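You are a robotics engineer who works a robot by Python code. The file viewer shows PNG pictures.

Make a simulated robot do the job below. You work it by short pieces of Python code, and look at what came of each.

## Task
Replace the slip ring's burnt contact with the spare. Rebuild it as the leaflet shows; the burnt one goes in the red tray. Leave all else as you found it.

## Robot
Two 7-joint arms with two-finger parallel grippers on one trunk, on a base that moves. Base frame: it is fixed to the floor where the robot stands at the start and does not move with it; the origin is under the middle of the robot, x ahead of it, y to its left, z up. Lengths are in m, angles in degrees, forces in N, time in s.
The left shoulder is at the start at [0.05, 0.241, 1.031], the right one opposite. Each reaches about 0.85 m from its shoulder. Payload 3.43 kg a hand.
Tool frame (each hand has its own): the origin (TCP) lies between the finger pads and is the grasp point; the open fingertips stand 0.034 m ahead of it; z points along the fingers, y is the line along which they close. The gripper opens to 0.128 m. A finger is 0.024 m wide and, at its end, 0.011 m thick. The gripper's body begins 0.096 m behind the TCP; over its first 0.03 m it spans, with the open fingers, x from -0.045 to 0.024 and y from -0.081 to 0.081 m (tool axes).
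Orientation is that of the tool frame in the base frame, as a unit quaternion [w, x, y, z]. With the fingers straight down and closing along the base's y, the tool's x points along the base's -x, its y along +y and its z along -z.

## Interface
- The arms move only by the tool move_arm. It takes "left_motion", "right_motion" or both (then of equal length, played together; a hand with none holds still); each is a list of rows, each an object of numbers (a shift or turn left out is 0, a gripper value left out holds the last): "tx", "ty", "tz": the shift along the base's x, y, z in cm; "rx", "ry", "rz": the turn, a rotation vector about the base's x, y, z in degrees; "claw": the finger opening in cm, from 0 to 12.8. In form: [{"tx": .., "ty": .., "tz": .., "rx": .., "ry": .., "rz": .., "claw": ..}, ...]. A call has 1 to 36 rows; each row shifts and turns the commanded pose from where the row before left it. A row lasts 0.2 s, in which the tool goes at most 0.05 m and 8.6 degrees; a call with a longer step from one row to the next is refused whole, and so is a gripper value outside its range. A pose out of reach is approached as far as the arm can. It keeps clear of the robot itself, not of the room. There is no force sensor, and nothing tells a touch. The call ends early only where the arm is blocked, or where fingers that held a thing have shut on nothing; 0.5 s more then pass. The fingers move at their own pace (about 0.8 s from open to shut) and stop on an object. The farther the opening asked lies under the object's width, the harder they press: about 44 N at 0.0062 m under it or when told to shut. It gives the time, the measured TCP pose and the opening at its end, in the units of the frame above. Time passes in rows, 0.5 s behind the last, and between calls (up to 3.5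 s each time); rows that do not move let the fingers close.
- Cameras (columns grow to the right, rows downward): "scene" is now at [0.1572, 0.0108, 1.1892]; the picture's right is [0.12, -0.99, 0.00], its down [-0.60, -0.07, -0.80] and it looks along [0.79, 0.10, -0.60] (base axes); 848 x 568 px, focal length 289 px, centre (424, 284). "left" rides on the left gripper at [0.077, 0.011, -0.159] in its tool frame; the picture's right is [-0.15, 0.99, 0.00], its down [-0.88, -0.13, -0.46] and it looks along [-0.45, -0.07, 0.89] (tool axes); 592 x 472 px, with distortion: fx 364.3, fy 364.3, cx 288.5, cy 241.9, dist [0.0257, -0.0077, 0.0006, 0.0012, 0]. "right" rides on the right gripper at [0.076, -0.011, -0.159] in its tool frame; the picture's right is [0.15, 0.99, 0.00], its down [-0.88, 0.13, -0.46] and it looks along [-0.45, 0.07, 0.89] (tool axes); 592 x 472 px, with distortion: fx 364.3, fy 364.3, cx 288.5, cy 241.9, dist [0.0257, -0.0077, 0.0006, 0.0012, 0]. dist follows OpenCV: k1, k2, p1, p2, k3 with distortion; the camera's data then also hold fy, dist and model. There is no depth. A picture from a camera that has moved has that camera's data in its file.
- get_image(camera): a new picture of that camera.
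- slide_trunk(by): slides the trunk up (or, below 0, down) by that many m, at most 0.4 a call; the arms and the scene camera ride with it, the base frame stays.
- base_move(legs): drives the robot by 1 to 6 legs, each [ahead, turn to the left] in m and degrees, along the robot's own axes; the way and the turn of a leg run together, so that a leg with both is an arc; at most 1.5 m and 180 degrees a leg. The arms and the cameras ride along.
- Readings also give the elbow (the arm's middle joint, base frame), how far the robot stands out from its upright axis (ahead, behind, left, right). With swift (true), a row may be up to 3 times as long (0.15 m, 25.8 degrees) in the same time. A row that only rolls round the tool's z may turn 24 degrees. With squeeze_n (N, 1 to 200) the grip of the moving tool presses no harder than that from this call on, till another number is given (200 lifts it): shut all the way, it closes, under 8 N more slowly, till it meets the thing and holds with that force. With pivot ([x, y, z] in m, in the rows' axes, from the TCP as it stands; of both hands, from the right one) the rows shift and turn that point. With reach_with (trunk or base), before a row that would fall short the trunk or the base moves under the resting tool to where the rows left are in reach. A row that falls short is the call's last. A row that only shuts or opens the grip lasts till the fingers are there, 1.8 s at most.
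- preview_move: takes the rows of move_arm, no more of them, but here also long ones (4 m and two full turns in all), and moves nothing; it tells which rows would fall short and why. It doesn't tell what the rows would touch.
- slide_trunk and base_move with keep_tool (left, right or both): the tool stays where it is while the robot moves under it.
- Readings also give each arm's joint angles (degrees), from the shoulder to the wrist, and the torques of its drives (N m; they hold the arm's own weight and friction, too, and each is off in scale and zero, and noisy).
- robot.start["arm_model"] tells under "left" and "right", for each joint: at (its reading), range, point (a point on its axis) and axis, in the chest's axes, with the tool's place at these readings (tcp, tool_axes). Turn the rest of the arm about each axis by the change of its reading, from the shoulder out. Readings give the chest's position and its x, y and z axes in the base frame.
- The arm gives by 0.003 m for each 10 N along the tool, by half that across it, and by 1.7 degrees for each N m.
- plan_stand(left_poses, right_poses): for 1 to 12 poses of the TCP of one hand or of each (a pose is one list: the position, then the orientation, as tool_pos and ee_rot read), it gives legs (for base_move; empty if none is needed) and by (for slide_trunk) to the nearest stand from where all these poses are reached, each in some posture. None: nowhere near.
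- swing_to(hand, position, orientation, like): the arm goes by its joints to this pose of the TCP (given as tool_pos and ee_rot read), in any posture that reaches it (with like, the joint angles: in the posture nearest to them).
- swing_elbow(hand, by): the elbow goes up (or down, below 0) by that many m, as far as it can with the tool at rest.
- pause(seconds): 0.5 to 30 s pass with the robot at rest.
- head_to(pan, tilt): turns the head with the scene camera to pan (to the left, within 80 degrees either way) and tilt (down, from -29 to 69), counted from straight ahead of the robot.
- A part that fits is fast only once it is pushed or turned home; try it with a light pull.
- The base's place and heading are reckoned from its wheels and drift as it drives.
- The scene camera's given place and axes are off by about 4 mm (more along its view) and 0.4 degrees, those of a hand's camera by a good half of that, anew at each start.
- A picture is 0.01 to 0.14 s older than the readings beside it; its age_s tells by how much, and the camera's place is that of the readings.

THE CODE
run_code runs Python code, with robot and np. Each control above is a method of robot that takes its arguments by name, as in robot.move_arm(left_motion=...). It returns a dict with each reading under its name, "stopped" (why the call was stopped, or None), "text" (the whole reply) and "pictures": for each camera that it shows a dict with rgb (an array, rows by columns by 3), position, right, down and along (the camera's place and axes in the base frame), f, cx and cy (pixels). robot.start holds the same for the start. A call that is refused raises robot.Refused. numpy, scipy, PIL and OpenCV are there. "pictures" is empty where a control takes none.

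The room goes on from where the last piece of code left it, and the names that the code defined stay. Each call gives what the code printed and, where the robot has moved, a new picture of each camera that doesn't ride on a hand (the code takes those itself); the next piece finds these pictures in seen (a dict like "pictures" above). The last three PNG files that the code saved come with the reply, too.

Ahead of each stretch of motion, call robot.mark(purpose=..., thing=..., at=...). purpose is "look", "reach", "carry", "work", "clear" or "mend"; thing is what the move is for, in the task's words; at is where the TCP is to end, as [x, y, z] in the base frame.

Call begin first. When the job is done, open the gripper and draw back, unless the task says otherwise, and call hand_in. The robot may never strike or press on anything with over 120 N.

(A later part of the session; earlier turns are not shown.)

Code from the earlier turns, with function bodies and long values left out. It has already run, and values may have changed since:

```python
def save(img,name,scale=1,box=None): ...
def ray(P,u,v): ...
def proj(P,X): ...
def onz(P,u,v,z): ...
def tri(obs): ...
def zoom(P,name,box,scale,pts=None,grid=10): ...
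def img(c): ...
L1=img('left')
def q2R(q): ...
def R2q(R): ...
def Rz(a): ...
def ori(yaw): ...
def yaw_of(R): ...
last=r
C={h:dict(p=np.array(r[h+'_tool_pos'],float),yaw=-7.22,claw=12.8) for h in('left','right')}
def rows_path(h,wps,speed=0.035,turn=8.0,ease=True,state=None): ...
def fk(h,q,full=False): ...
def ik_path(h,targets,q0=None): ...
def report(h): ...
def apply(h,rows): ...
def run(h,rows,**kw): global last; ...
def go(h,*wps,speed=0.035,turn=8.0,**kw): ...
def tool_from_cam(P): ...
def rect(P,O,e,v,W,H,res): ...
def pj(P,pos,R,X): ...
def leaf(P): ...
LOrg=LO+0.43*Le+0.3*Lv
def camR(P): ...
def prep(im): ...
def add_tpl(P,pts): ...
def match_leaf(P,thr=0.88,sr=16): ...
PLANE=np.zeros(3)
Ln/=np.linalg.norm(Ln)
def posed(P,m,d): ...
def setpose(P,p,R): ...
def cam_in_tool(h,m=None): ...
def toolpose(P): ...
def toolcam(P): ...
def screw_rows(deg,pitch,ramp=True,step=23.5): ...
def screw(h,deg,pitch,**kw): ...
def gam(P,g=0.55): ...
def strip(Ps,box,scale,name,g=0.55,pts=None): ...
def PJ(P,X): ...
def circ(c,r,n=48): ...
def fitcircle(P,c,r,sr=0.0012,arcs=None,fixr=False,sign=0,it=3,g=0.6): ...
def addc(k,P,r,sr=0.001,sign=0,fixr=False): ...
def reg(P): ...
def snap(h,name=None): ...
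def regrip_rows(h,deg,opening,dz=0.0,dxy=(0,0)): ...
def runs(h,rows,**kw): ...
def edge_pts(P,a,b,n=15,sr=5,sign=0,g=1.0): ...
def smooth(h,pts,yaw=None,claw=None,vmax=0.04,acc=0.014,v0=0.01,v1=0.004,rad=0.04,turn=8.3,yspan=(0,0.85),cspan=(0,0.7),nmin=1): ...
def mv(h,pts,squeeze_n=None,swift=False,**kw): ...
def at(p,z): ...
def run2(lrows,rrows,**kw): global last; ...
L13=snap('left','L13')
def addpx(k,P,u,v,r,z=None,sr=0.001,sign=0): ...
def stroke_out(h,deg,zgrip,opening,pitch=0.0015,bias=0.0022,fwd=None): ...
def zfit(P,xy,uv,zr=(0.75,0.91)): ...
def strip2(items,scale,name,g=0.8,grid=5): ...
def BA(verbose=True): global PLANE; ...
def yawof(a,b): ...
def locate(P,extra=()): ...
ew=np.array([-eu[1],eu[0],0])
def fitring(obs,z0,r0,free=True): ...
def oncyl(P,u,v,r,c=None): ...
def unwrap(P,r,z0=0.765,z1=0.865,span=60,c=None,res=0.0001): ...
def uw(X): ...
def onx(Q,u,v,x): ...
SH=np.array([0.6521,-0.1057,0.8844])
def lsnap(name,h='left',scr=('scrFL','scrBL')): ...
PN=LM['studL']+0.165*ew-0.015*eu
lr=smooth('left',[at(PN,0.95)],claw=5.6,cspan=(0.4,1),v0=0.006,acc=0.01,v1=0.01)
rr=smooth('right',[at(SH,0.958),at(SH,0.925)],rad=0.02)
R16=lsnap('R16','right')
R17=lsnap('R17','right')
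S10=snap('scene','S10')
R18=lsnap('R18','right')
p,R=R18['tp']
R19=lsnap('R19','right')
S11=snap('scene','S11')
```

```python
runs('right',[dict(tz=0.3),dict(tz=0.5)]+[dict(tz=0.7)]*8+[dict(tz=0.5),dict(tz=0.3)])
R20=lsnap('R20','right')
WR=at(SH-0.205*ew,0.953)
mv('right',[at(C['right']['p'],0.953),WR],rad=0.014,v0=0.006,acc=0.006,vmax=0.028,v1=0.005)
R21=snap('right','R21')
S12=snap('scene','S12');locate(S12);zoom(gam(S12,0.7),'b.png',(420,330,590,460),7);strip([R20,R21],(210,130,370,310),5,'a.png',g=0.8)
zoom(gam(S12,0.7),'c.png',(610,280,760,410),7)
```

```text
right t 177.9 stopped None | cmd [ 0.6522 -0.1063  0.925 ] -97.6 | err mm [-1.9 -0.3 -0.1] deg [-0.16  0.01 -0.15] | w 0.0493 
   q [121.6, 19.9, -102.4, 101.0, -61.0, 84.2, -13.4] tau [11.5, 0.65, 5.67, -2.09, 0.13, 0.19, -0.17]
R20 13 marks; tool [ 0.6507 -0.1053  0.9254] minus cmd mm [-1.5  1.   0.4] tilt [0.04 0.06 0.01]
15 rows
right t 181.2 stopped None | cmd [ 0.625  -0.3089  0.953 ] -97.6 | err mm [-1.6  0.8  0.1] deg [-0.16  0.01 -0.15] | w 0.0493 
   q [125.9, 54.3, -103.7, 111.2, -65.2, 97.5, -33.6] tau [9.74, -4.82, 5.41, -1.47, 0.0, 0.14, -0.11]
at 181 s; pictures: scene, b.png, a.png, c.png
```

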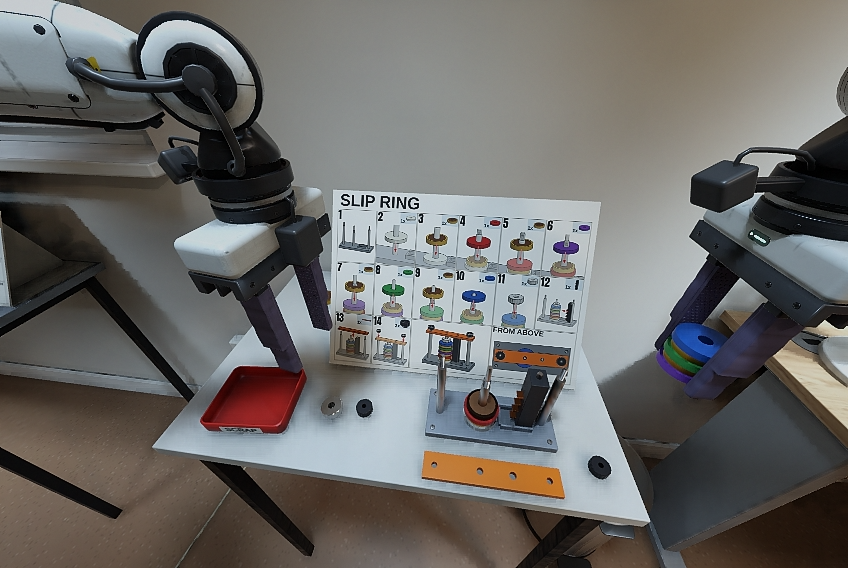

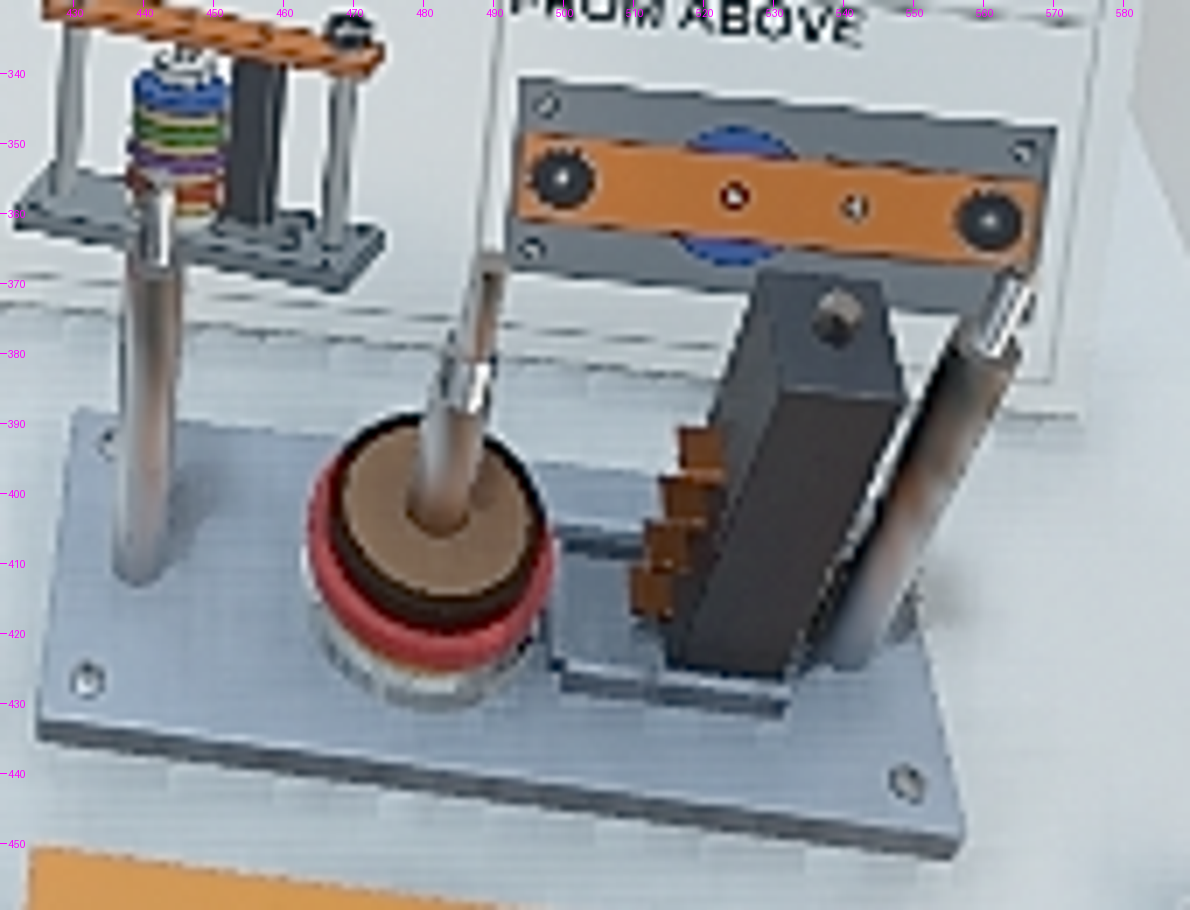

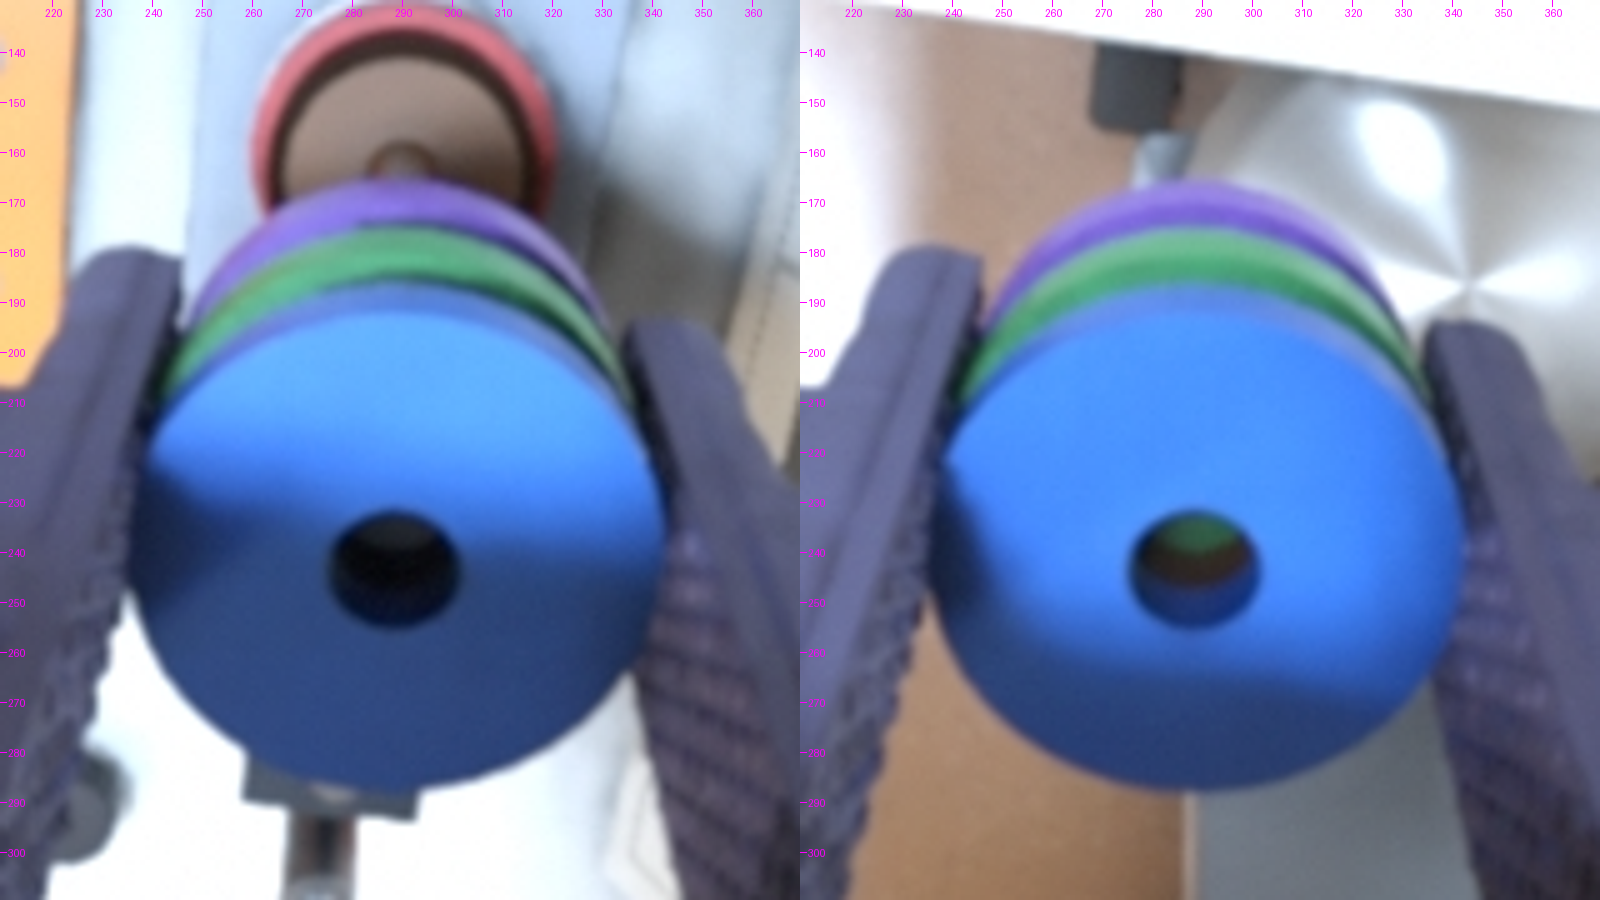

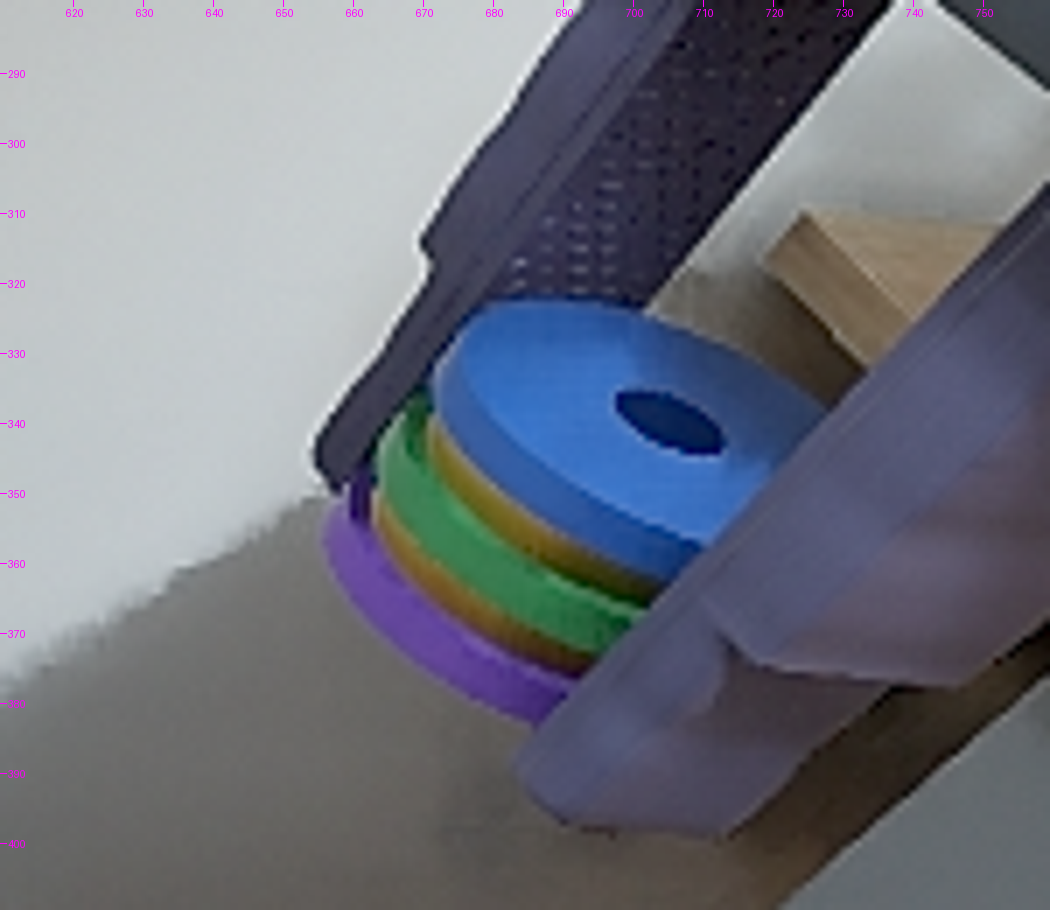

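```python
robot.mark(purpose='reach',thing='burnt contact',at=list(at(SH,0.830)))
rows=smooth('left',[at(SH,0.958),at(SH,0.8315)],rad=0.03,vmax=0.036)
print(robot.preview_move(left_motion=rows)['text'])
run('left',rows)
L19=lsnap('L19');p,R=L19['tp'];print('shaft in tool',R.T@(at(SH,0.797)-p));save(L19['rgb'],'l.png',2)
print(fitcircle(L19,at(SH,0.8015),0.0185,sign=-1),fitcircle(L19,at(SH,0.7925),0.025))
```

```text
every row is in reach
left t 184.5 stopped None | cmd [ 0.6521 -0.1057  0.8315] 254.0 | err mm [-1.7 -0.7 -2.1] deg [-0.14  0.18  0.06] | w 0.056 
   q [121.7, 0.1, -118.1, 93.7, -56.4, 64.2, 158.8] tau [10.98, 2.83, 3.28, -3.37, -0.08, 0.03, 0.07]
L19 7 marks; tool [ 0.651  -0.1052  0.8296] minus cmd mm [-1.1  0.5 -1.9] tilt [-0.13 -0.1  -0.02]
shaft in tool [-0.0001  0.0011  0.0326]
(array([ 0.6519, -0.1058,  0.8015]), np.float64(0.018716411707347533), 0.035374956988161545) (array([ 0.6519, -0.1058,  0.7925]), np.float64(0.025191401659338895), 0.1087485788757506)
at 184 s; pictures: scene, l.png
```

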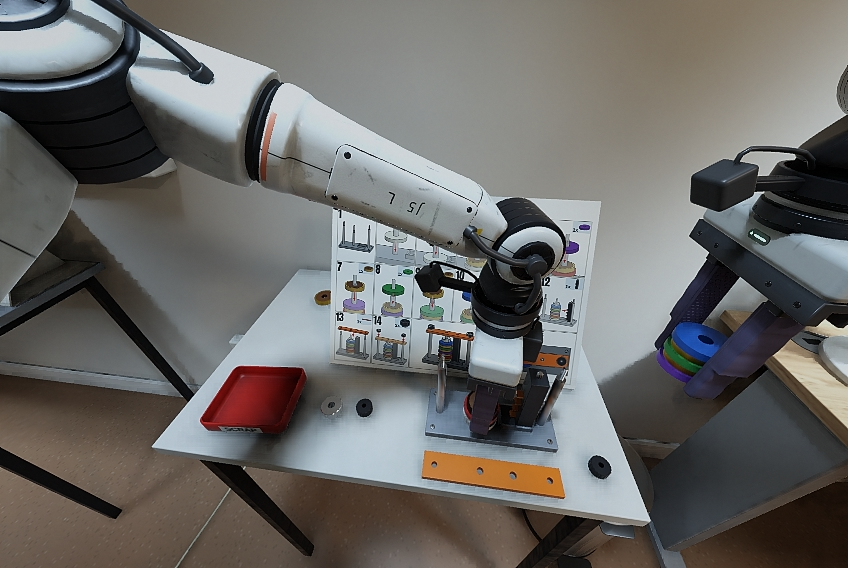

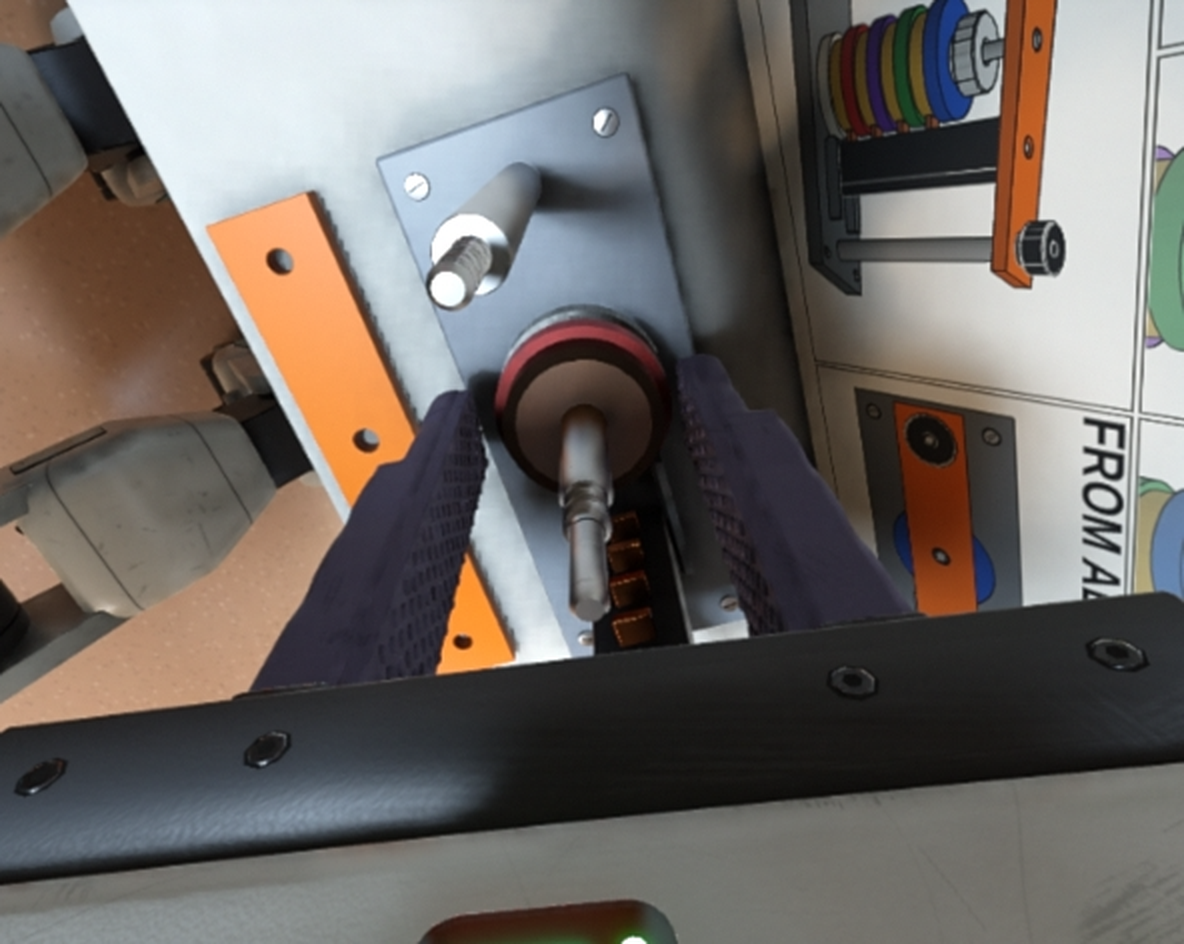

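```python
runs('left',[dict(tx=0.09,ty=-0.03,tz=0.05),dict(claw=0)],squeeze_n=30)
L20=lsnap('L20');p,R=L20['tp'];print('shaft in tool',R.T@(at(SH,0.8015)-p))
def ring_in_tool(P,z): 
    Q=toolcam(P);return fitcircle(Q,[0,0,z],0.0187,sr=0.0018),fitcircle(Q,[0,0,z],0.0065,sr=0.0018)
print(ring_in_tool(L20,p[2]-0.8015))
print('tray',tri([(S12,305.5,368),(L13,367,78)]),tri([(S12,284,427),(L13,257,49)]),[onz(S12,*q,0.778) for q in((305.5,368),(284,427),(200.5,422),(236,365))])
if 0.040<last['left_gripper_width']<0.046:
    robot.mark(purpose='carry',thing='burnt contact',at=[0.685,0.245,0.80])
    runs('left',[dict(tz=0.3),dict(tz=0.6)]+[dict(tz=1.0)]*8+[dict(tz=0.8),dict(tz=0.5)])
    L21=lsnap('L21');save(np.hstack([L20['rgb'],L21['rgb']]),'a.png',1.5);print(ring_in_tool(L21,p[2]-0.8015))
```

```text
left t 185.9 stopped None | cmd [ 0.653 -0.106  0.832] 254.0 | err mm [-0.8  1.2 -2.2] deg [-0.02 -0.16  0.06] | w 0.0483 
   q [121.8, -0.1, -118.1, 93.5, -56.4, 64.4, 158.8] tau [11.24, 2.67, 4.17, -4.14, 0.27, -0.41, 0.06]
L20 8 marks; tool [ 0.6521 -0.1054  0.8294] minus cmd mm [-0.9  0.6 -2.6] tilt [ 0.16 -0.23  0.01]
shaft in tool [-0.0004  0.      0.0279]
((array([-0.0013, -0.0003,  0.0279]), np.float64(0.01877500335067265), 0.051081956038957765), (array([-0.0005, -0.0005,  0.0279]), np.float64(0.005655763820448575), 0.12257211932193851))
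tray (array([0.728 , 0.1788, 0.7782]), [array([-1.1,  0.8]), array([1.2, 2.4])]) (array([0.6331, 0.1818, 0.769 ]), [array([-1.4,  0.9]), array([1.3, 2.4])]) [array([0.7299, 0.1775, 0.778 ]), array([0.6299, 0.1759, 0.778 ]), array([0.6377, 0.2988, 0.778 ]), array([0.7366, 0.2983, 0.778 ])]
at 186 s; pictures: scene
```

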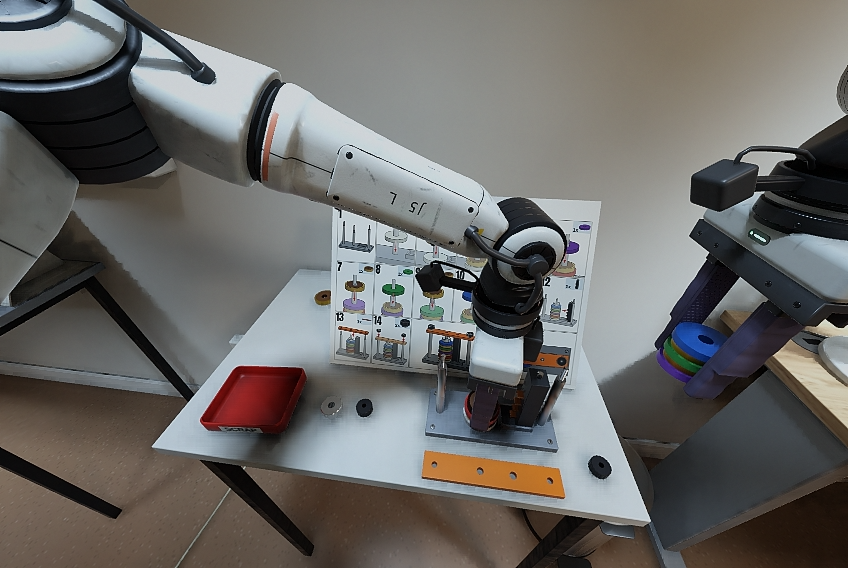

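```python
strip([L19,L20],(210,130,370,290),5,'a.png',g=0.6)
print(fitcircle(L19,at(SH,0.8015),0.022,sr=0.001))
S13=snap('scene','S13');locate(S13);strip([S12,S13],(450,370,520,440),10,'b.png',g=0.7)
```

```text
(array([ 0.6522, -0.1052,  0.8015]), np.float64(0.022570894022422416), 0.0806564238486073)
at 186 s; pictures: a.png, b.png
```

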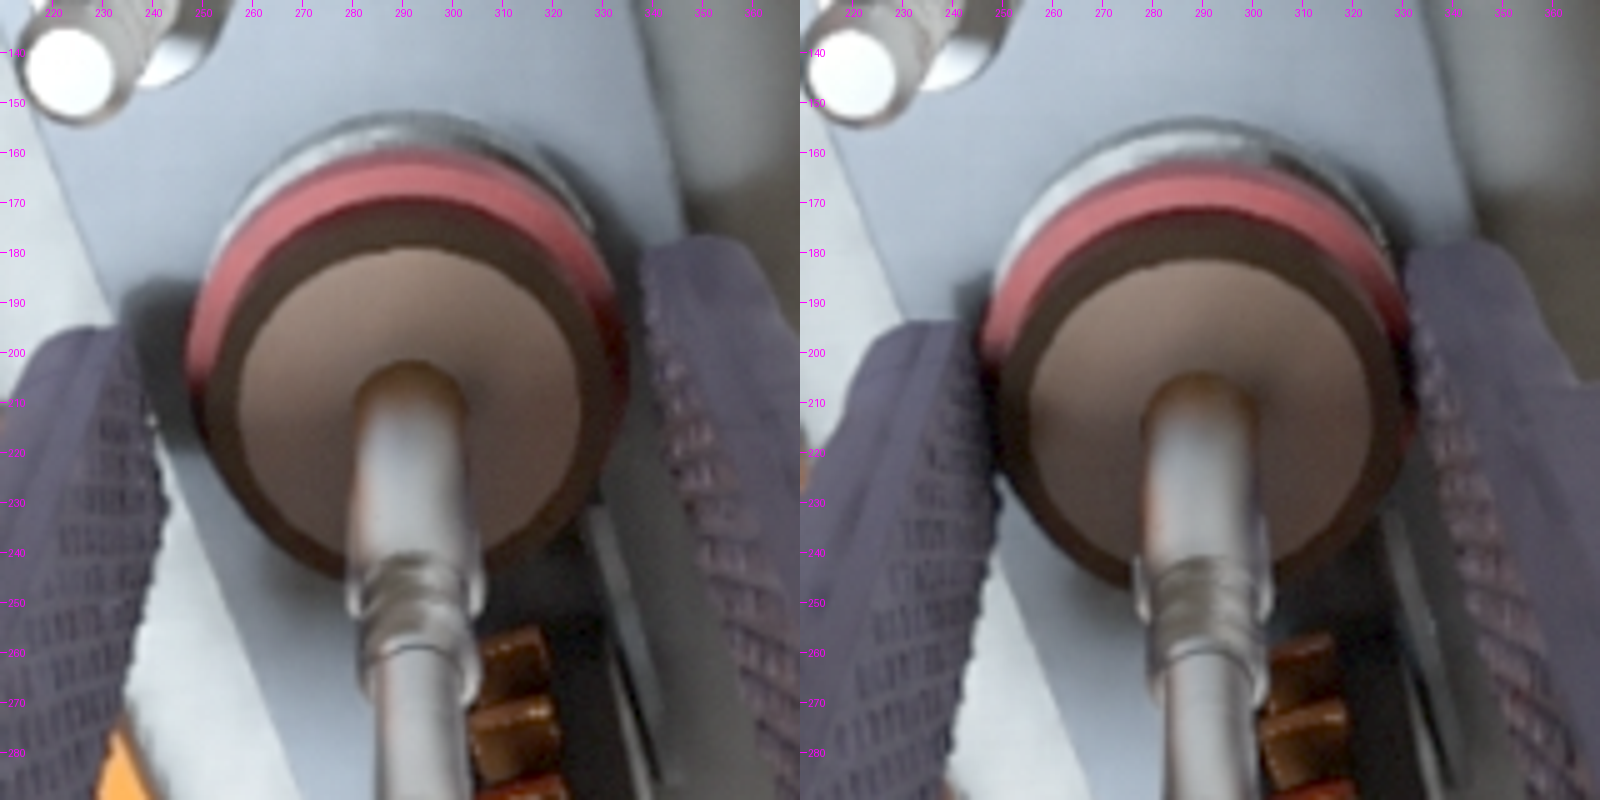

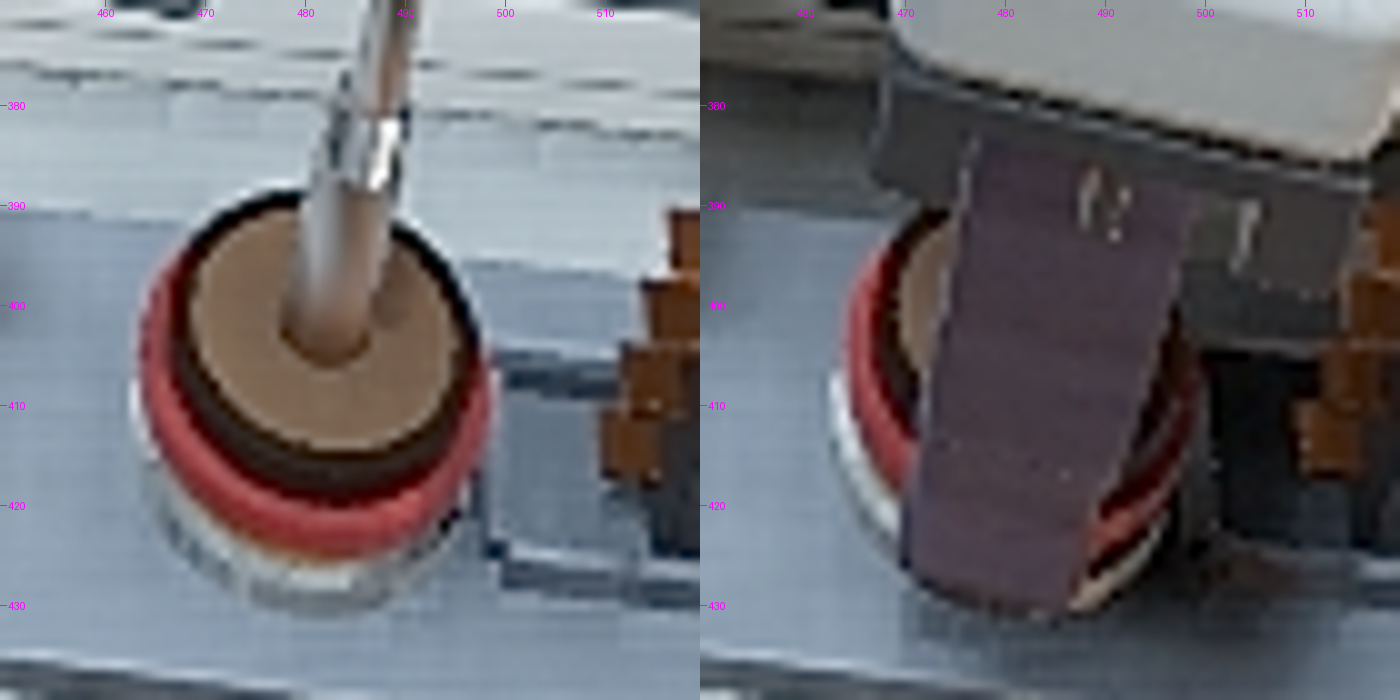

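```python
robot.mark(purpose='mend',thing='burnt contact',at=list(at(SH,0.832)))
runs('left',[dict(claw=5.4),dict(tz=0.25),dict(tz=0),dict(claw=0)])
L20=lsnap('L20b');p,R=L20['tp'];print('shaft in tool',R.T@(at(SH,0.8015)-p))
print(ring_in_tool(L20,p[2]-0.8015))
if 0.040<last['left_gripper_width']<0.046:
    robot.mark(purpose='carry',thing='burnt contact',at=[0.684,0.238,0.80])
    runs('left',[dict(tz=0.3),dict(tz=0.6)]+[dict(tz=1.0)]*8+[dict(tz=0.8),dict(tz=0.5)])
    L21=lsnap('L21');save(np.hstack([L20['rgb'],L21['rgb']]),'a.png',1.5);print(ring_in_tool(L21,p[2]-0.8015))
```

```text
left t 188.0 stopped None | cmd [ 0.653  -0.106   0.8345] 254.0 | err mm [-1.4 -0.7 -3.5] deg [-0.02 -0.16  0.06] | w 0.0426 
   q [122.0, 0.0, -117.9, 93.4, -56.2, 64.7, 158.8] tau [10.64, 2.2, 3.36, -4.04, -0.03, 0.14, 0.1]
L20b 7 marks; tool [ 0.6516 -0.106   0.8318] minus cmd mm [-1.4  0.  -2.7] tilt [ 0.15 -0.29  0.04]
shaft in tool [0.0003 0.0003 0.0303]
((array([-0.0003, -0.0003,  0.0303]), np.float64(0.01873849232616703), 0.05641492401256685), (array([-0.0002, -0.0003,  0.0303]), np.float64(0.006282304500230337), 0.10824739067373405))
left t 190.7 stopped None | cmd [ 0.653  -0.106   0.9365] 254.0 | err mm [-1.7 -0.9 -3.5] deg [-0.05 -0.32  0.06] | w 0.0426 
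   q [129.5, 2.5, -110.5, 87.9, -48.8, 77.2, 154.4] tau [10.49, 3.18, 3.29, -4.92, 0.05, 0.24, 0.09]
L21 14 marks; tool [ 0.6517 -0.1062  0.9333] minus cmd mm [-1.3 -0.2 -3.2] tilt [ 0.11 -0.23 -0.06]
((array([-0.0004, -0.0003,  0.0303]), np.float64(0.018773275536316095), 0.0497612642038122), (array([-0.0003, -0.0004,  0.0303]), np.float64(0.0063700301240255325), 0.08481399396355674))
at 191 s; pictures: scene, a.png
```

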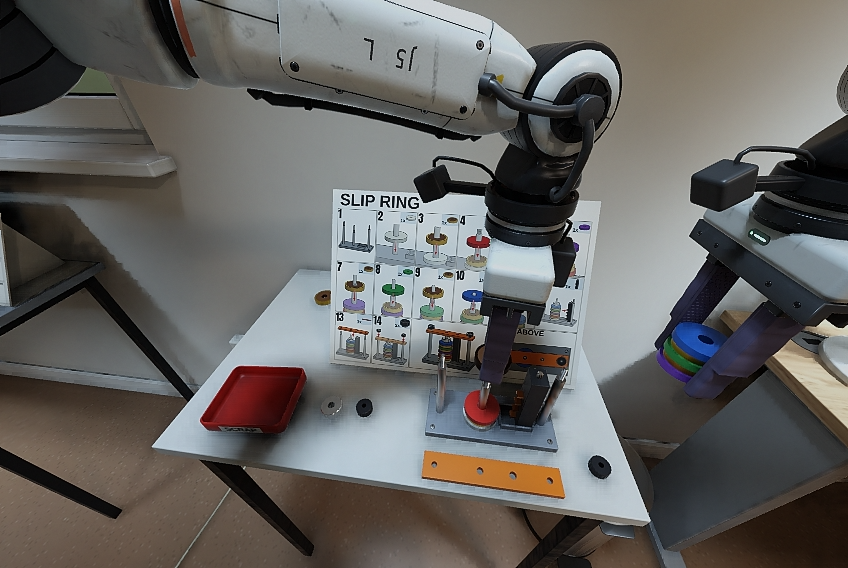

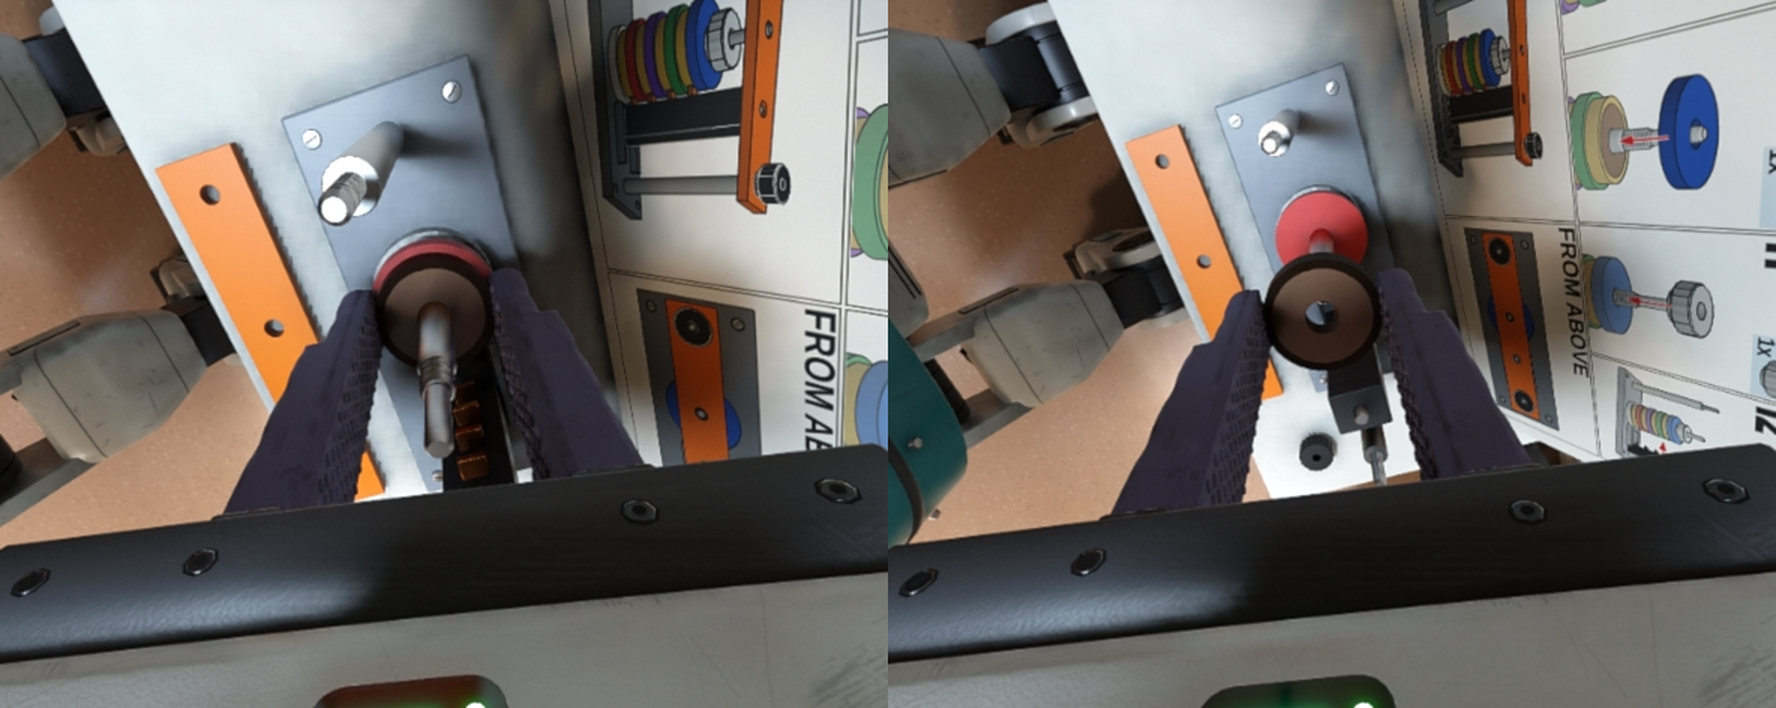

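```python
TR=np.array([0.684,0.238,0.801])
mv('left',[at(C['left']['p'],0.963),at(TR,0.963),TR],rad=[0.012,0.08],v1=0.003)
L22=snap('left','L22');locate(L22);save(L22['rgb'],'l.png',2)
print('spare',fitcircle(L1,onz(L1,441.5,279,0.7665),0.0187,sr=0.002),fitcircle(L1,onz(L1,441.5,279,0.7665),0.0064,sr=0.002),onz(S12,323,296.5,0.7665))
print('leaflet corners',[ (lambda o,d:o+d*((LOrg+PLANE[0]*Ln-o)@Ln)/(d@Ln))(*ray(S12,*q)) for q in((333,190),(330,364))], 'foot',onz(L13,555,186,0.758))
```

```text
18 rows
left t 194.6 stopped None | cmd [0.684 0.238 0.801] 254.0 | err mm [-3.6 -0.1 -1.7] deg [-0.09 -0.07 -0.1 ] | w 0.0426 
   q [120.5, 65.8, -124.7, 120.6, -82.8, 78.3, 131.5] tau [7.33, -3.43, 3.46, -0.94, -0.17, 0.18, 0.04]
L22 0 marks; tool [0.6815 0.2381 0.7994] minus cmd mm [-2.5  0.1 -1.6] tilt [ 0.07 -0.14 -0.14]
spare (array([0.9353, 0.2045, 0.7665]), np.float64(0.01925528424305665), 0.11919792790627474) (array([0.9344, 0.2034, 0.7665]), np.float64(0.006322998754440648), 0.21923083212554112) [0.9327 0.2055 0.7665]
leaflet corners [array([0.9012, 0.1265, 1.0215]), array([0.7638, 0.1513, 0.744 ])] foot [0.9457 0.1203 0.758 ]
at 195 s; pictures: scene, l.png
```

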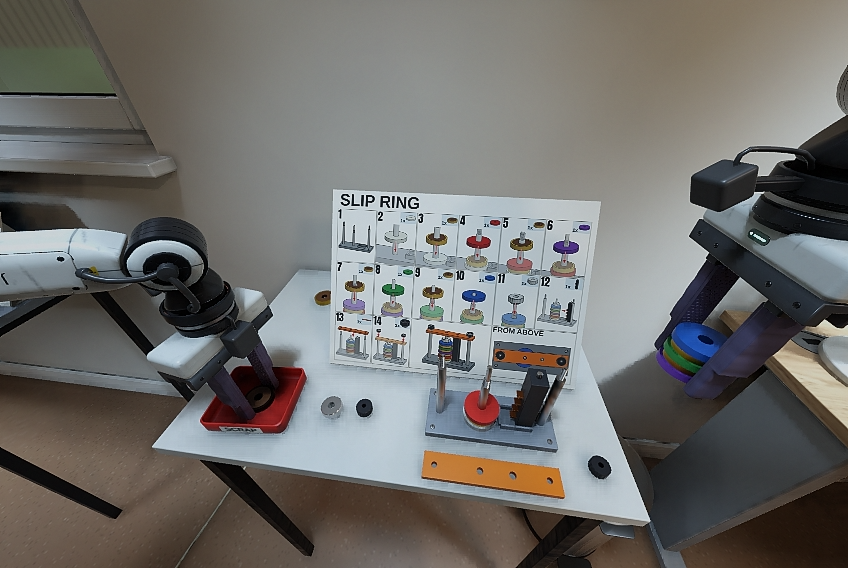

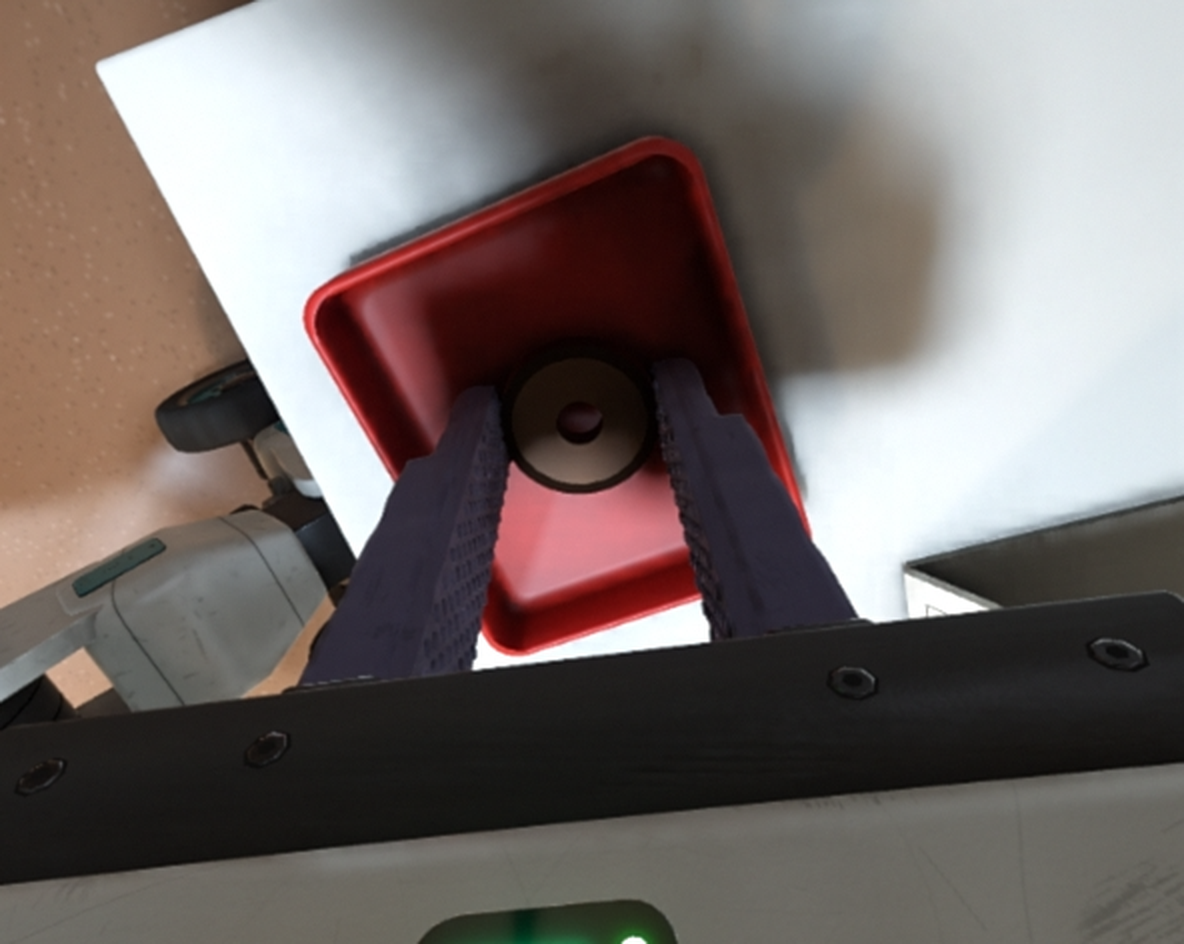

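```python
SP=np.array([0.9345,0.204,0.797])
robot.mark(purpose='clear',thing='burnt contact',at=list(at(TR,0.85)))
runs('left',[dict(claw=5.2),dict(tz=1.0),dict(tz=2.0)])
robot.mark(purpose='reach',thing='spare contact',at=list(SP))
rows=smooth('left',[at(TR,0.862),at(SP,0.862),at(SP,0.835)],rad=0.015,yaw=262,claw=6.0,cspan=(0.2,1),v0=0.02,vmax=0.035)
pv=robot.preview_move(left_motion=rows+[dict(tz=-3.8)]);print(pv['text'])
if 'every row' in pv['text']:
    run('left',rows)
    L23=snap('left','L23');locate(L23);save(L23['rgb'],'l.png',2)
    for z in(0.7665,):print(fitcircle(L23,at(SP,z),0.0187,sr=0.003),fitcircle(L23,at(SP,z),0.0064,sr=0.003))
```

```text
left t 195.9 stopped None | cmd [0.684 0.238 0.831] 254.0 | err mm [-2.7 -1.1 -1.3] deg [-0.18 -0.14 -0.1 ] | w 0.0516 
   q [123.3, 65.8, -122.1, 120.1, -79.3, 82.5, 131.0] tau [7.3, -4.52, 4.14, -2.05, 0.06, 0.19, 0.05]
every row is in reach
left t 198.8 stopped None | cmd [0.9345 0.204  0.835 ] 262.0 | err mm [-1.8 -1.4 -1.2] deg [-0.24  0.1   0.13] | w 0.0606 
   q [101.4, 23.2, -114.3, 38.3, -67.9, 86.5, 101.5] tau [15.17, -1.27, 2.24, -2.64, 0.0, 0.23, 0.1]
L23 0 marks; tool [0.9329 0.2033 0.8334] minus cmd mm [-1.6 -0.7 -1.6] tilt [-0.02 -0.   -0.05]
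(array([0.9342, 0.2025, 0.7665]), np.float64(0.018299035356296584), 0.07121512943994929) (array([0.9343, 0.2027, 0.7665]), np.float64(0.006316793973320821), 0.07570252728985111)
at 199 s; pictures: scene, l.png
```

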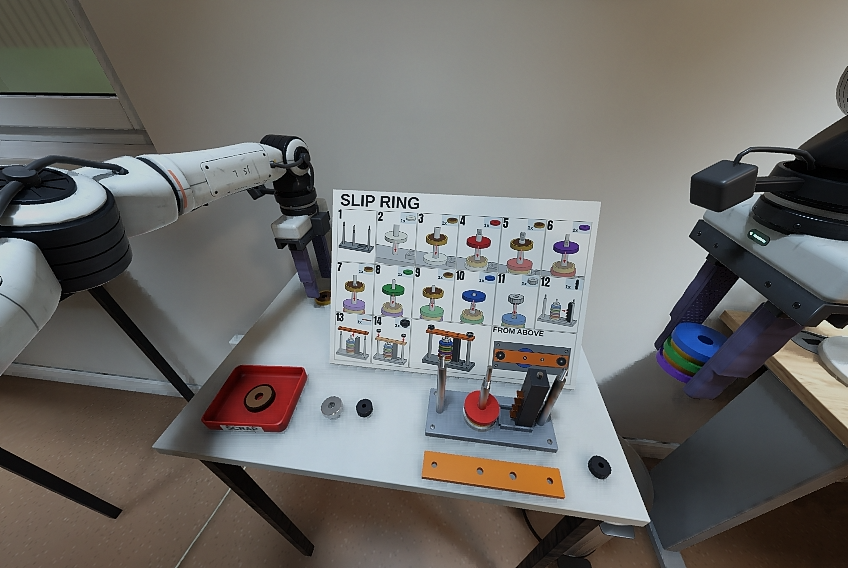

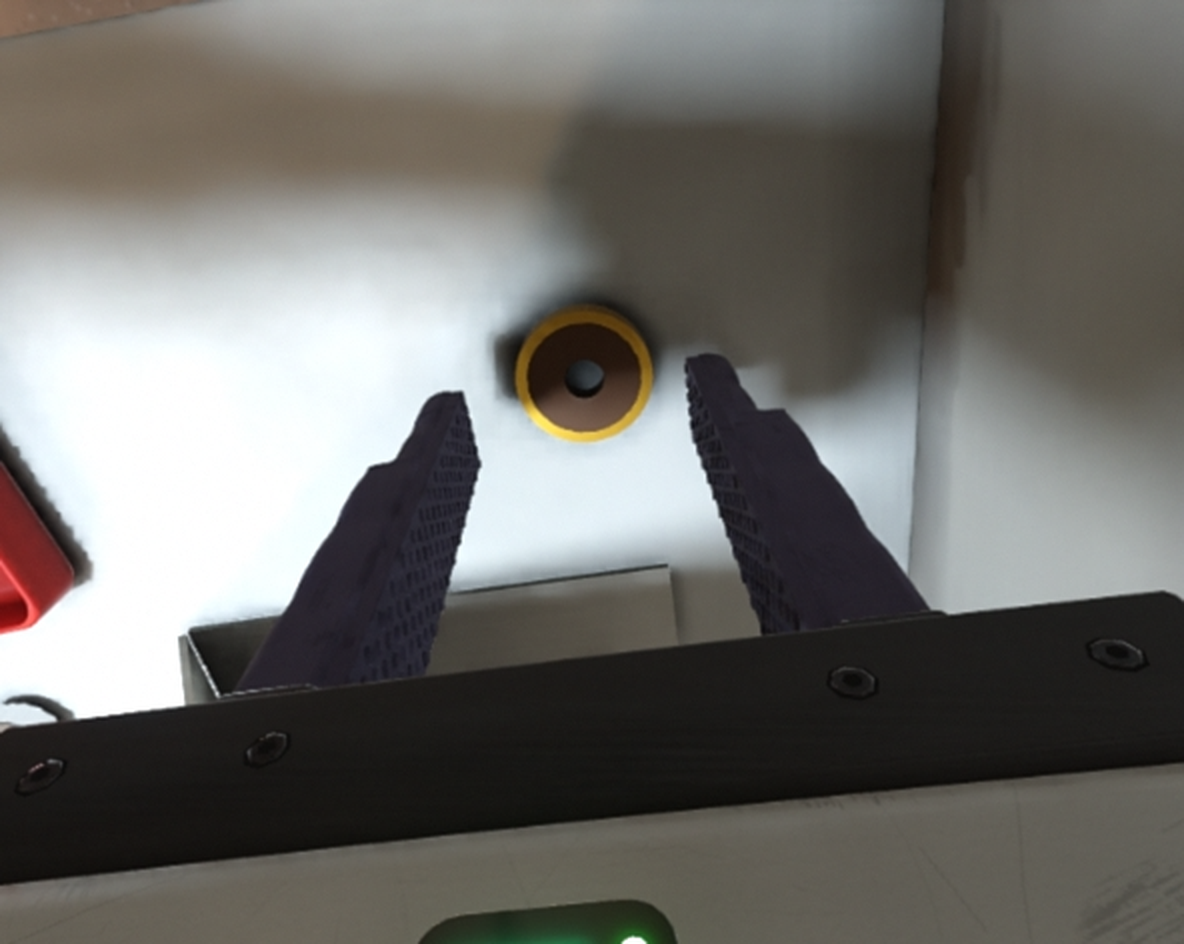

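```python
mv('left',[[0.9358,0.2033,0.7982]],claw=5.4,vmax=0.015)
runs('left',[dict(claw=0)],squeeze_n=30)
L24=snap('left','L24');p,R=locate(L24);print(ring_in_tool(L24,0.0303))
strip([L21,L24],(220,140,360,280),5,'a.png',g=0.7)
```

```text
4 rows
left t 200.0 stopped None | cmd [0.9358 0.2033 0.7982] 262.0 | err mm [-0.7  1.1 -1.7] deg [-0.24  0.1   0.13] | w 0.0543 
   q [97.7, 22.8, -114.4, 37.7, -68.5, 83.0, 101.3] tau [15.33, -1.38, 2.02, -2.93, -0.02, 0.11, 0.01]
left t 201.0 stopped None | cmd [0.9358 0.2033 0.7982] 262.0 | err mm [-1.4  0.  -2. ] deg [-0.08  0.09  0.13] | w 0.0429 
   q [97.9, 23.1, -114.4, 38.3, -68.6, 82.9, 101.6] tau [15.68, -1.56, 2.23, -3.05, -0.01, 0.22, 0.05]
L24 0 marks; tool [0.9341 0.2036 0.7967] minus cmd mm [-1.7  0.3 -1.5] tilt [0.03 0.03 0.1 ]
((array([-0.0001, -0.0003,  0.0303]), np.float64(0.018358642377223806), 0.052588442992013845), (array([-0.0001, -0.0002,  0.0303]), np.float64(0.006247147351169076), 0.04397932713307625))
at 201 s; pictures: scene, a.png
```

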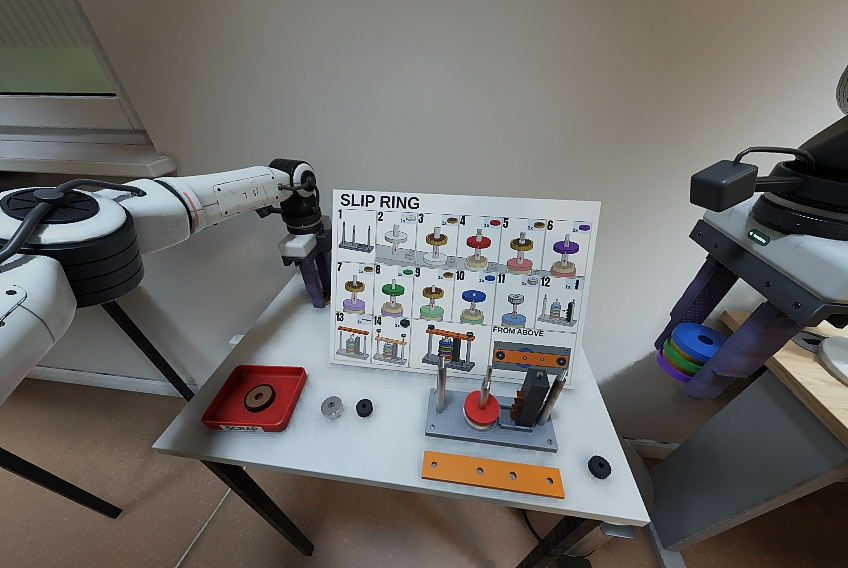

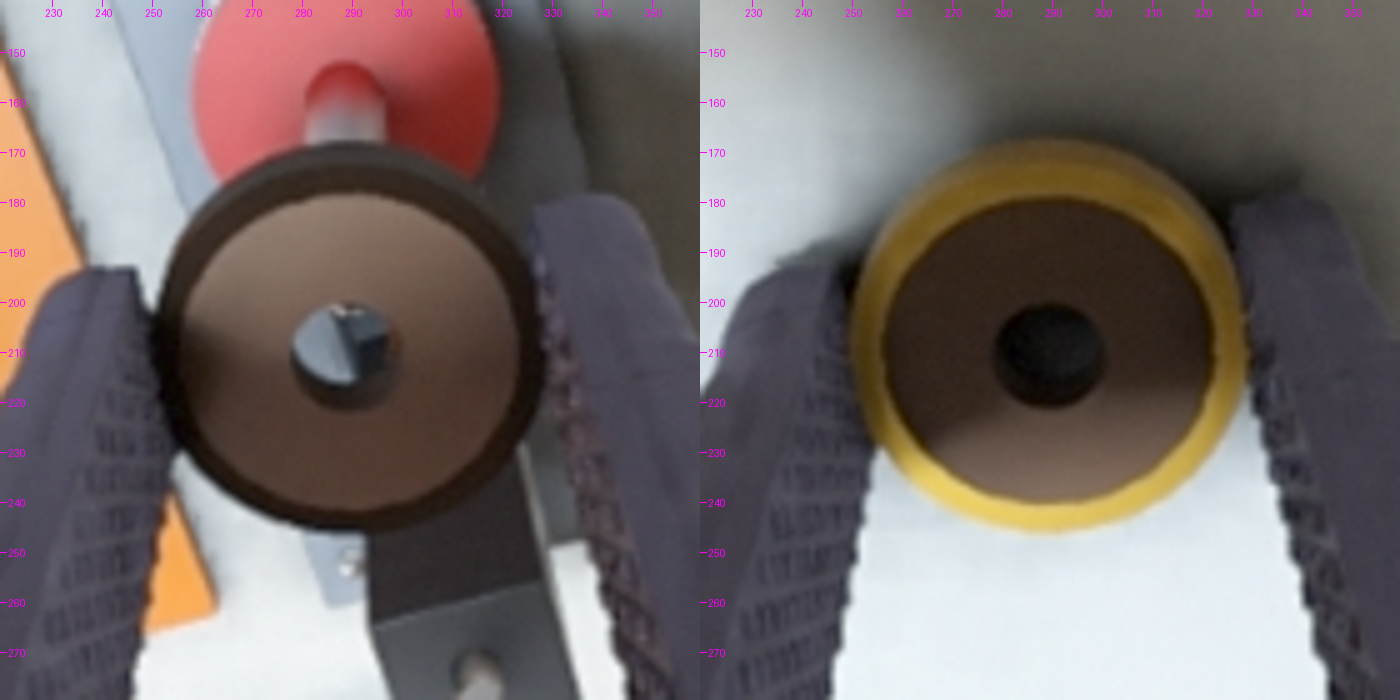

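```python
robot.mark(purpose='carry',thing='spare contact',at=list(at(SH,0.8318)))
rows=smooth('left',[[0.9358,0.2040,0.85],[0.70,0.236,0.962],[0.6528,-0.1058,0.962],[0.6528,-0.1058,0.934]],rad=[0.025,0.09,0.014],yaw=254,v0=0.006,vmax=0.04,yspan=(0.4,0.9))
pv=robot.preview_move(left_motion=rows+[dict(tz=-10)]);print(pv['text'])
if 'every row' in pv['text']:
    run('left',rows)
    L25=lsnap('L25');p,R=L25['tp'];c=ring_in_tool(L25,0.0303)[1][0];print('hole minus shaft mm',((p+R@c)-SH)*1000)
    strip([L21,L25],(220,120,360,280),5,'a.png',g=0.7)
```

```text
every row is in reach
left t 205.6 stopped None | cmd [ 0.6528 -0.1058  0.934 ] 254.0 | err mm [-1.6  0.7 -3. ] deg [ 0.05 -0.25  0.15] | w 0.0429 
   q [124.0, 4.3, -104.7, 88.4, -55.5, 81.1, 158.3] tau [10.96, 2.57, 3.59, -3.62, -0.03, 0.12, 0.12]
L25 13 marks; tool [ 0.652  -0.1053  0.9306] minus cmd mm [-0.8  0.5 -3.4] tilt [-0.08 -0.31  0.2 ]
hole minus shaft mm [-0.2352  0.2486 15.9036]
at 206 s; pictures: scene, a.png
```

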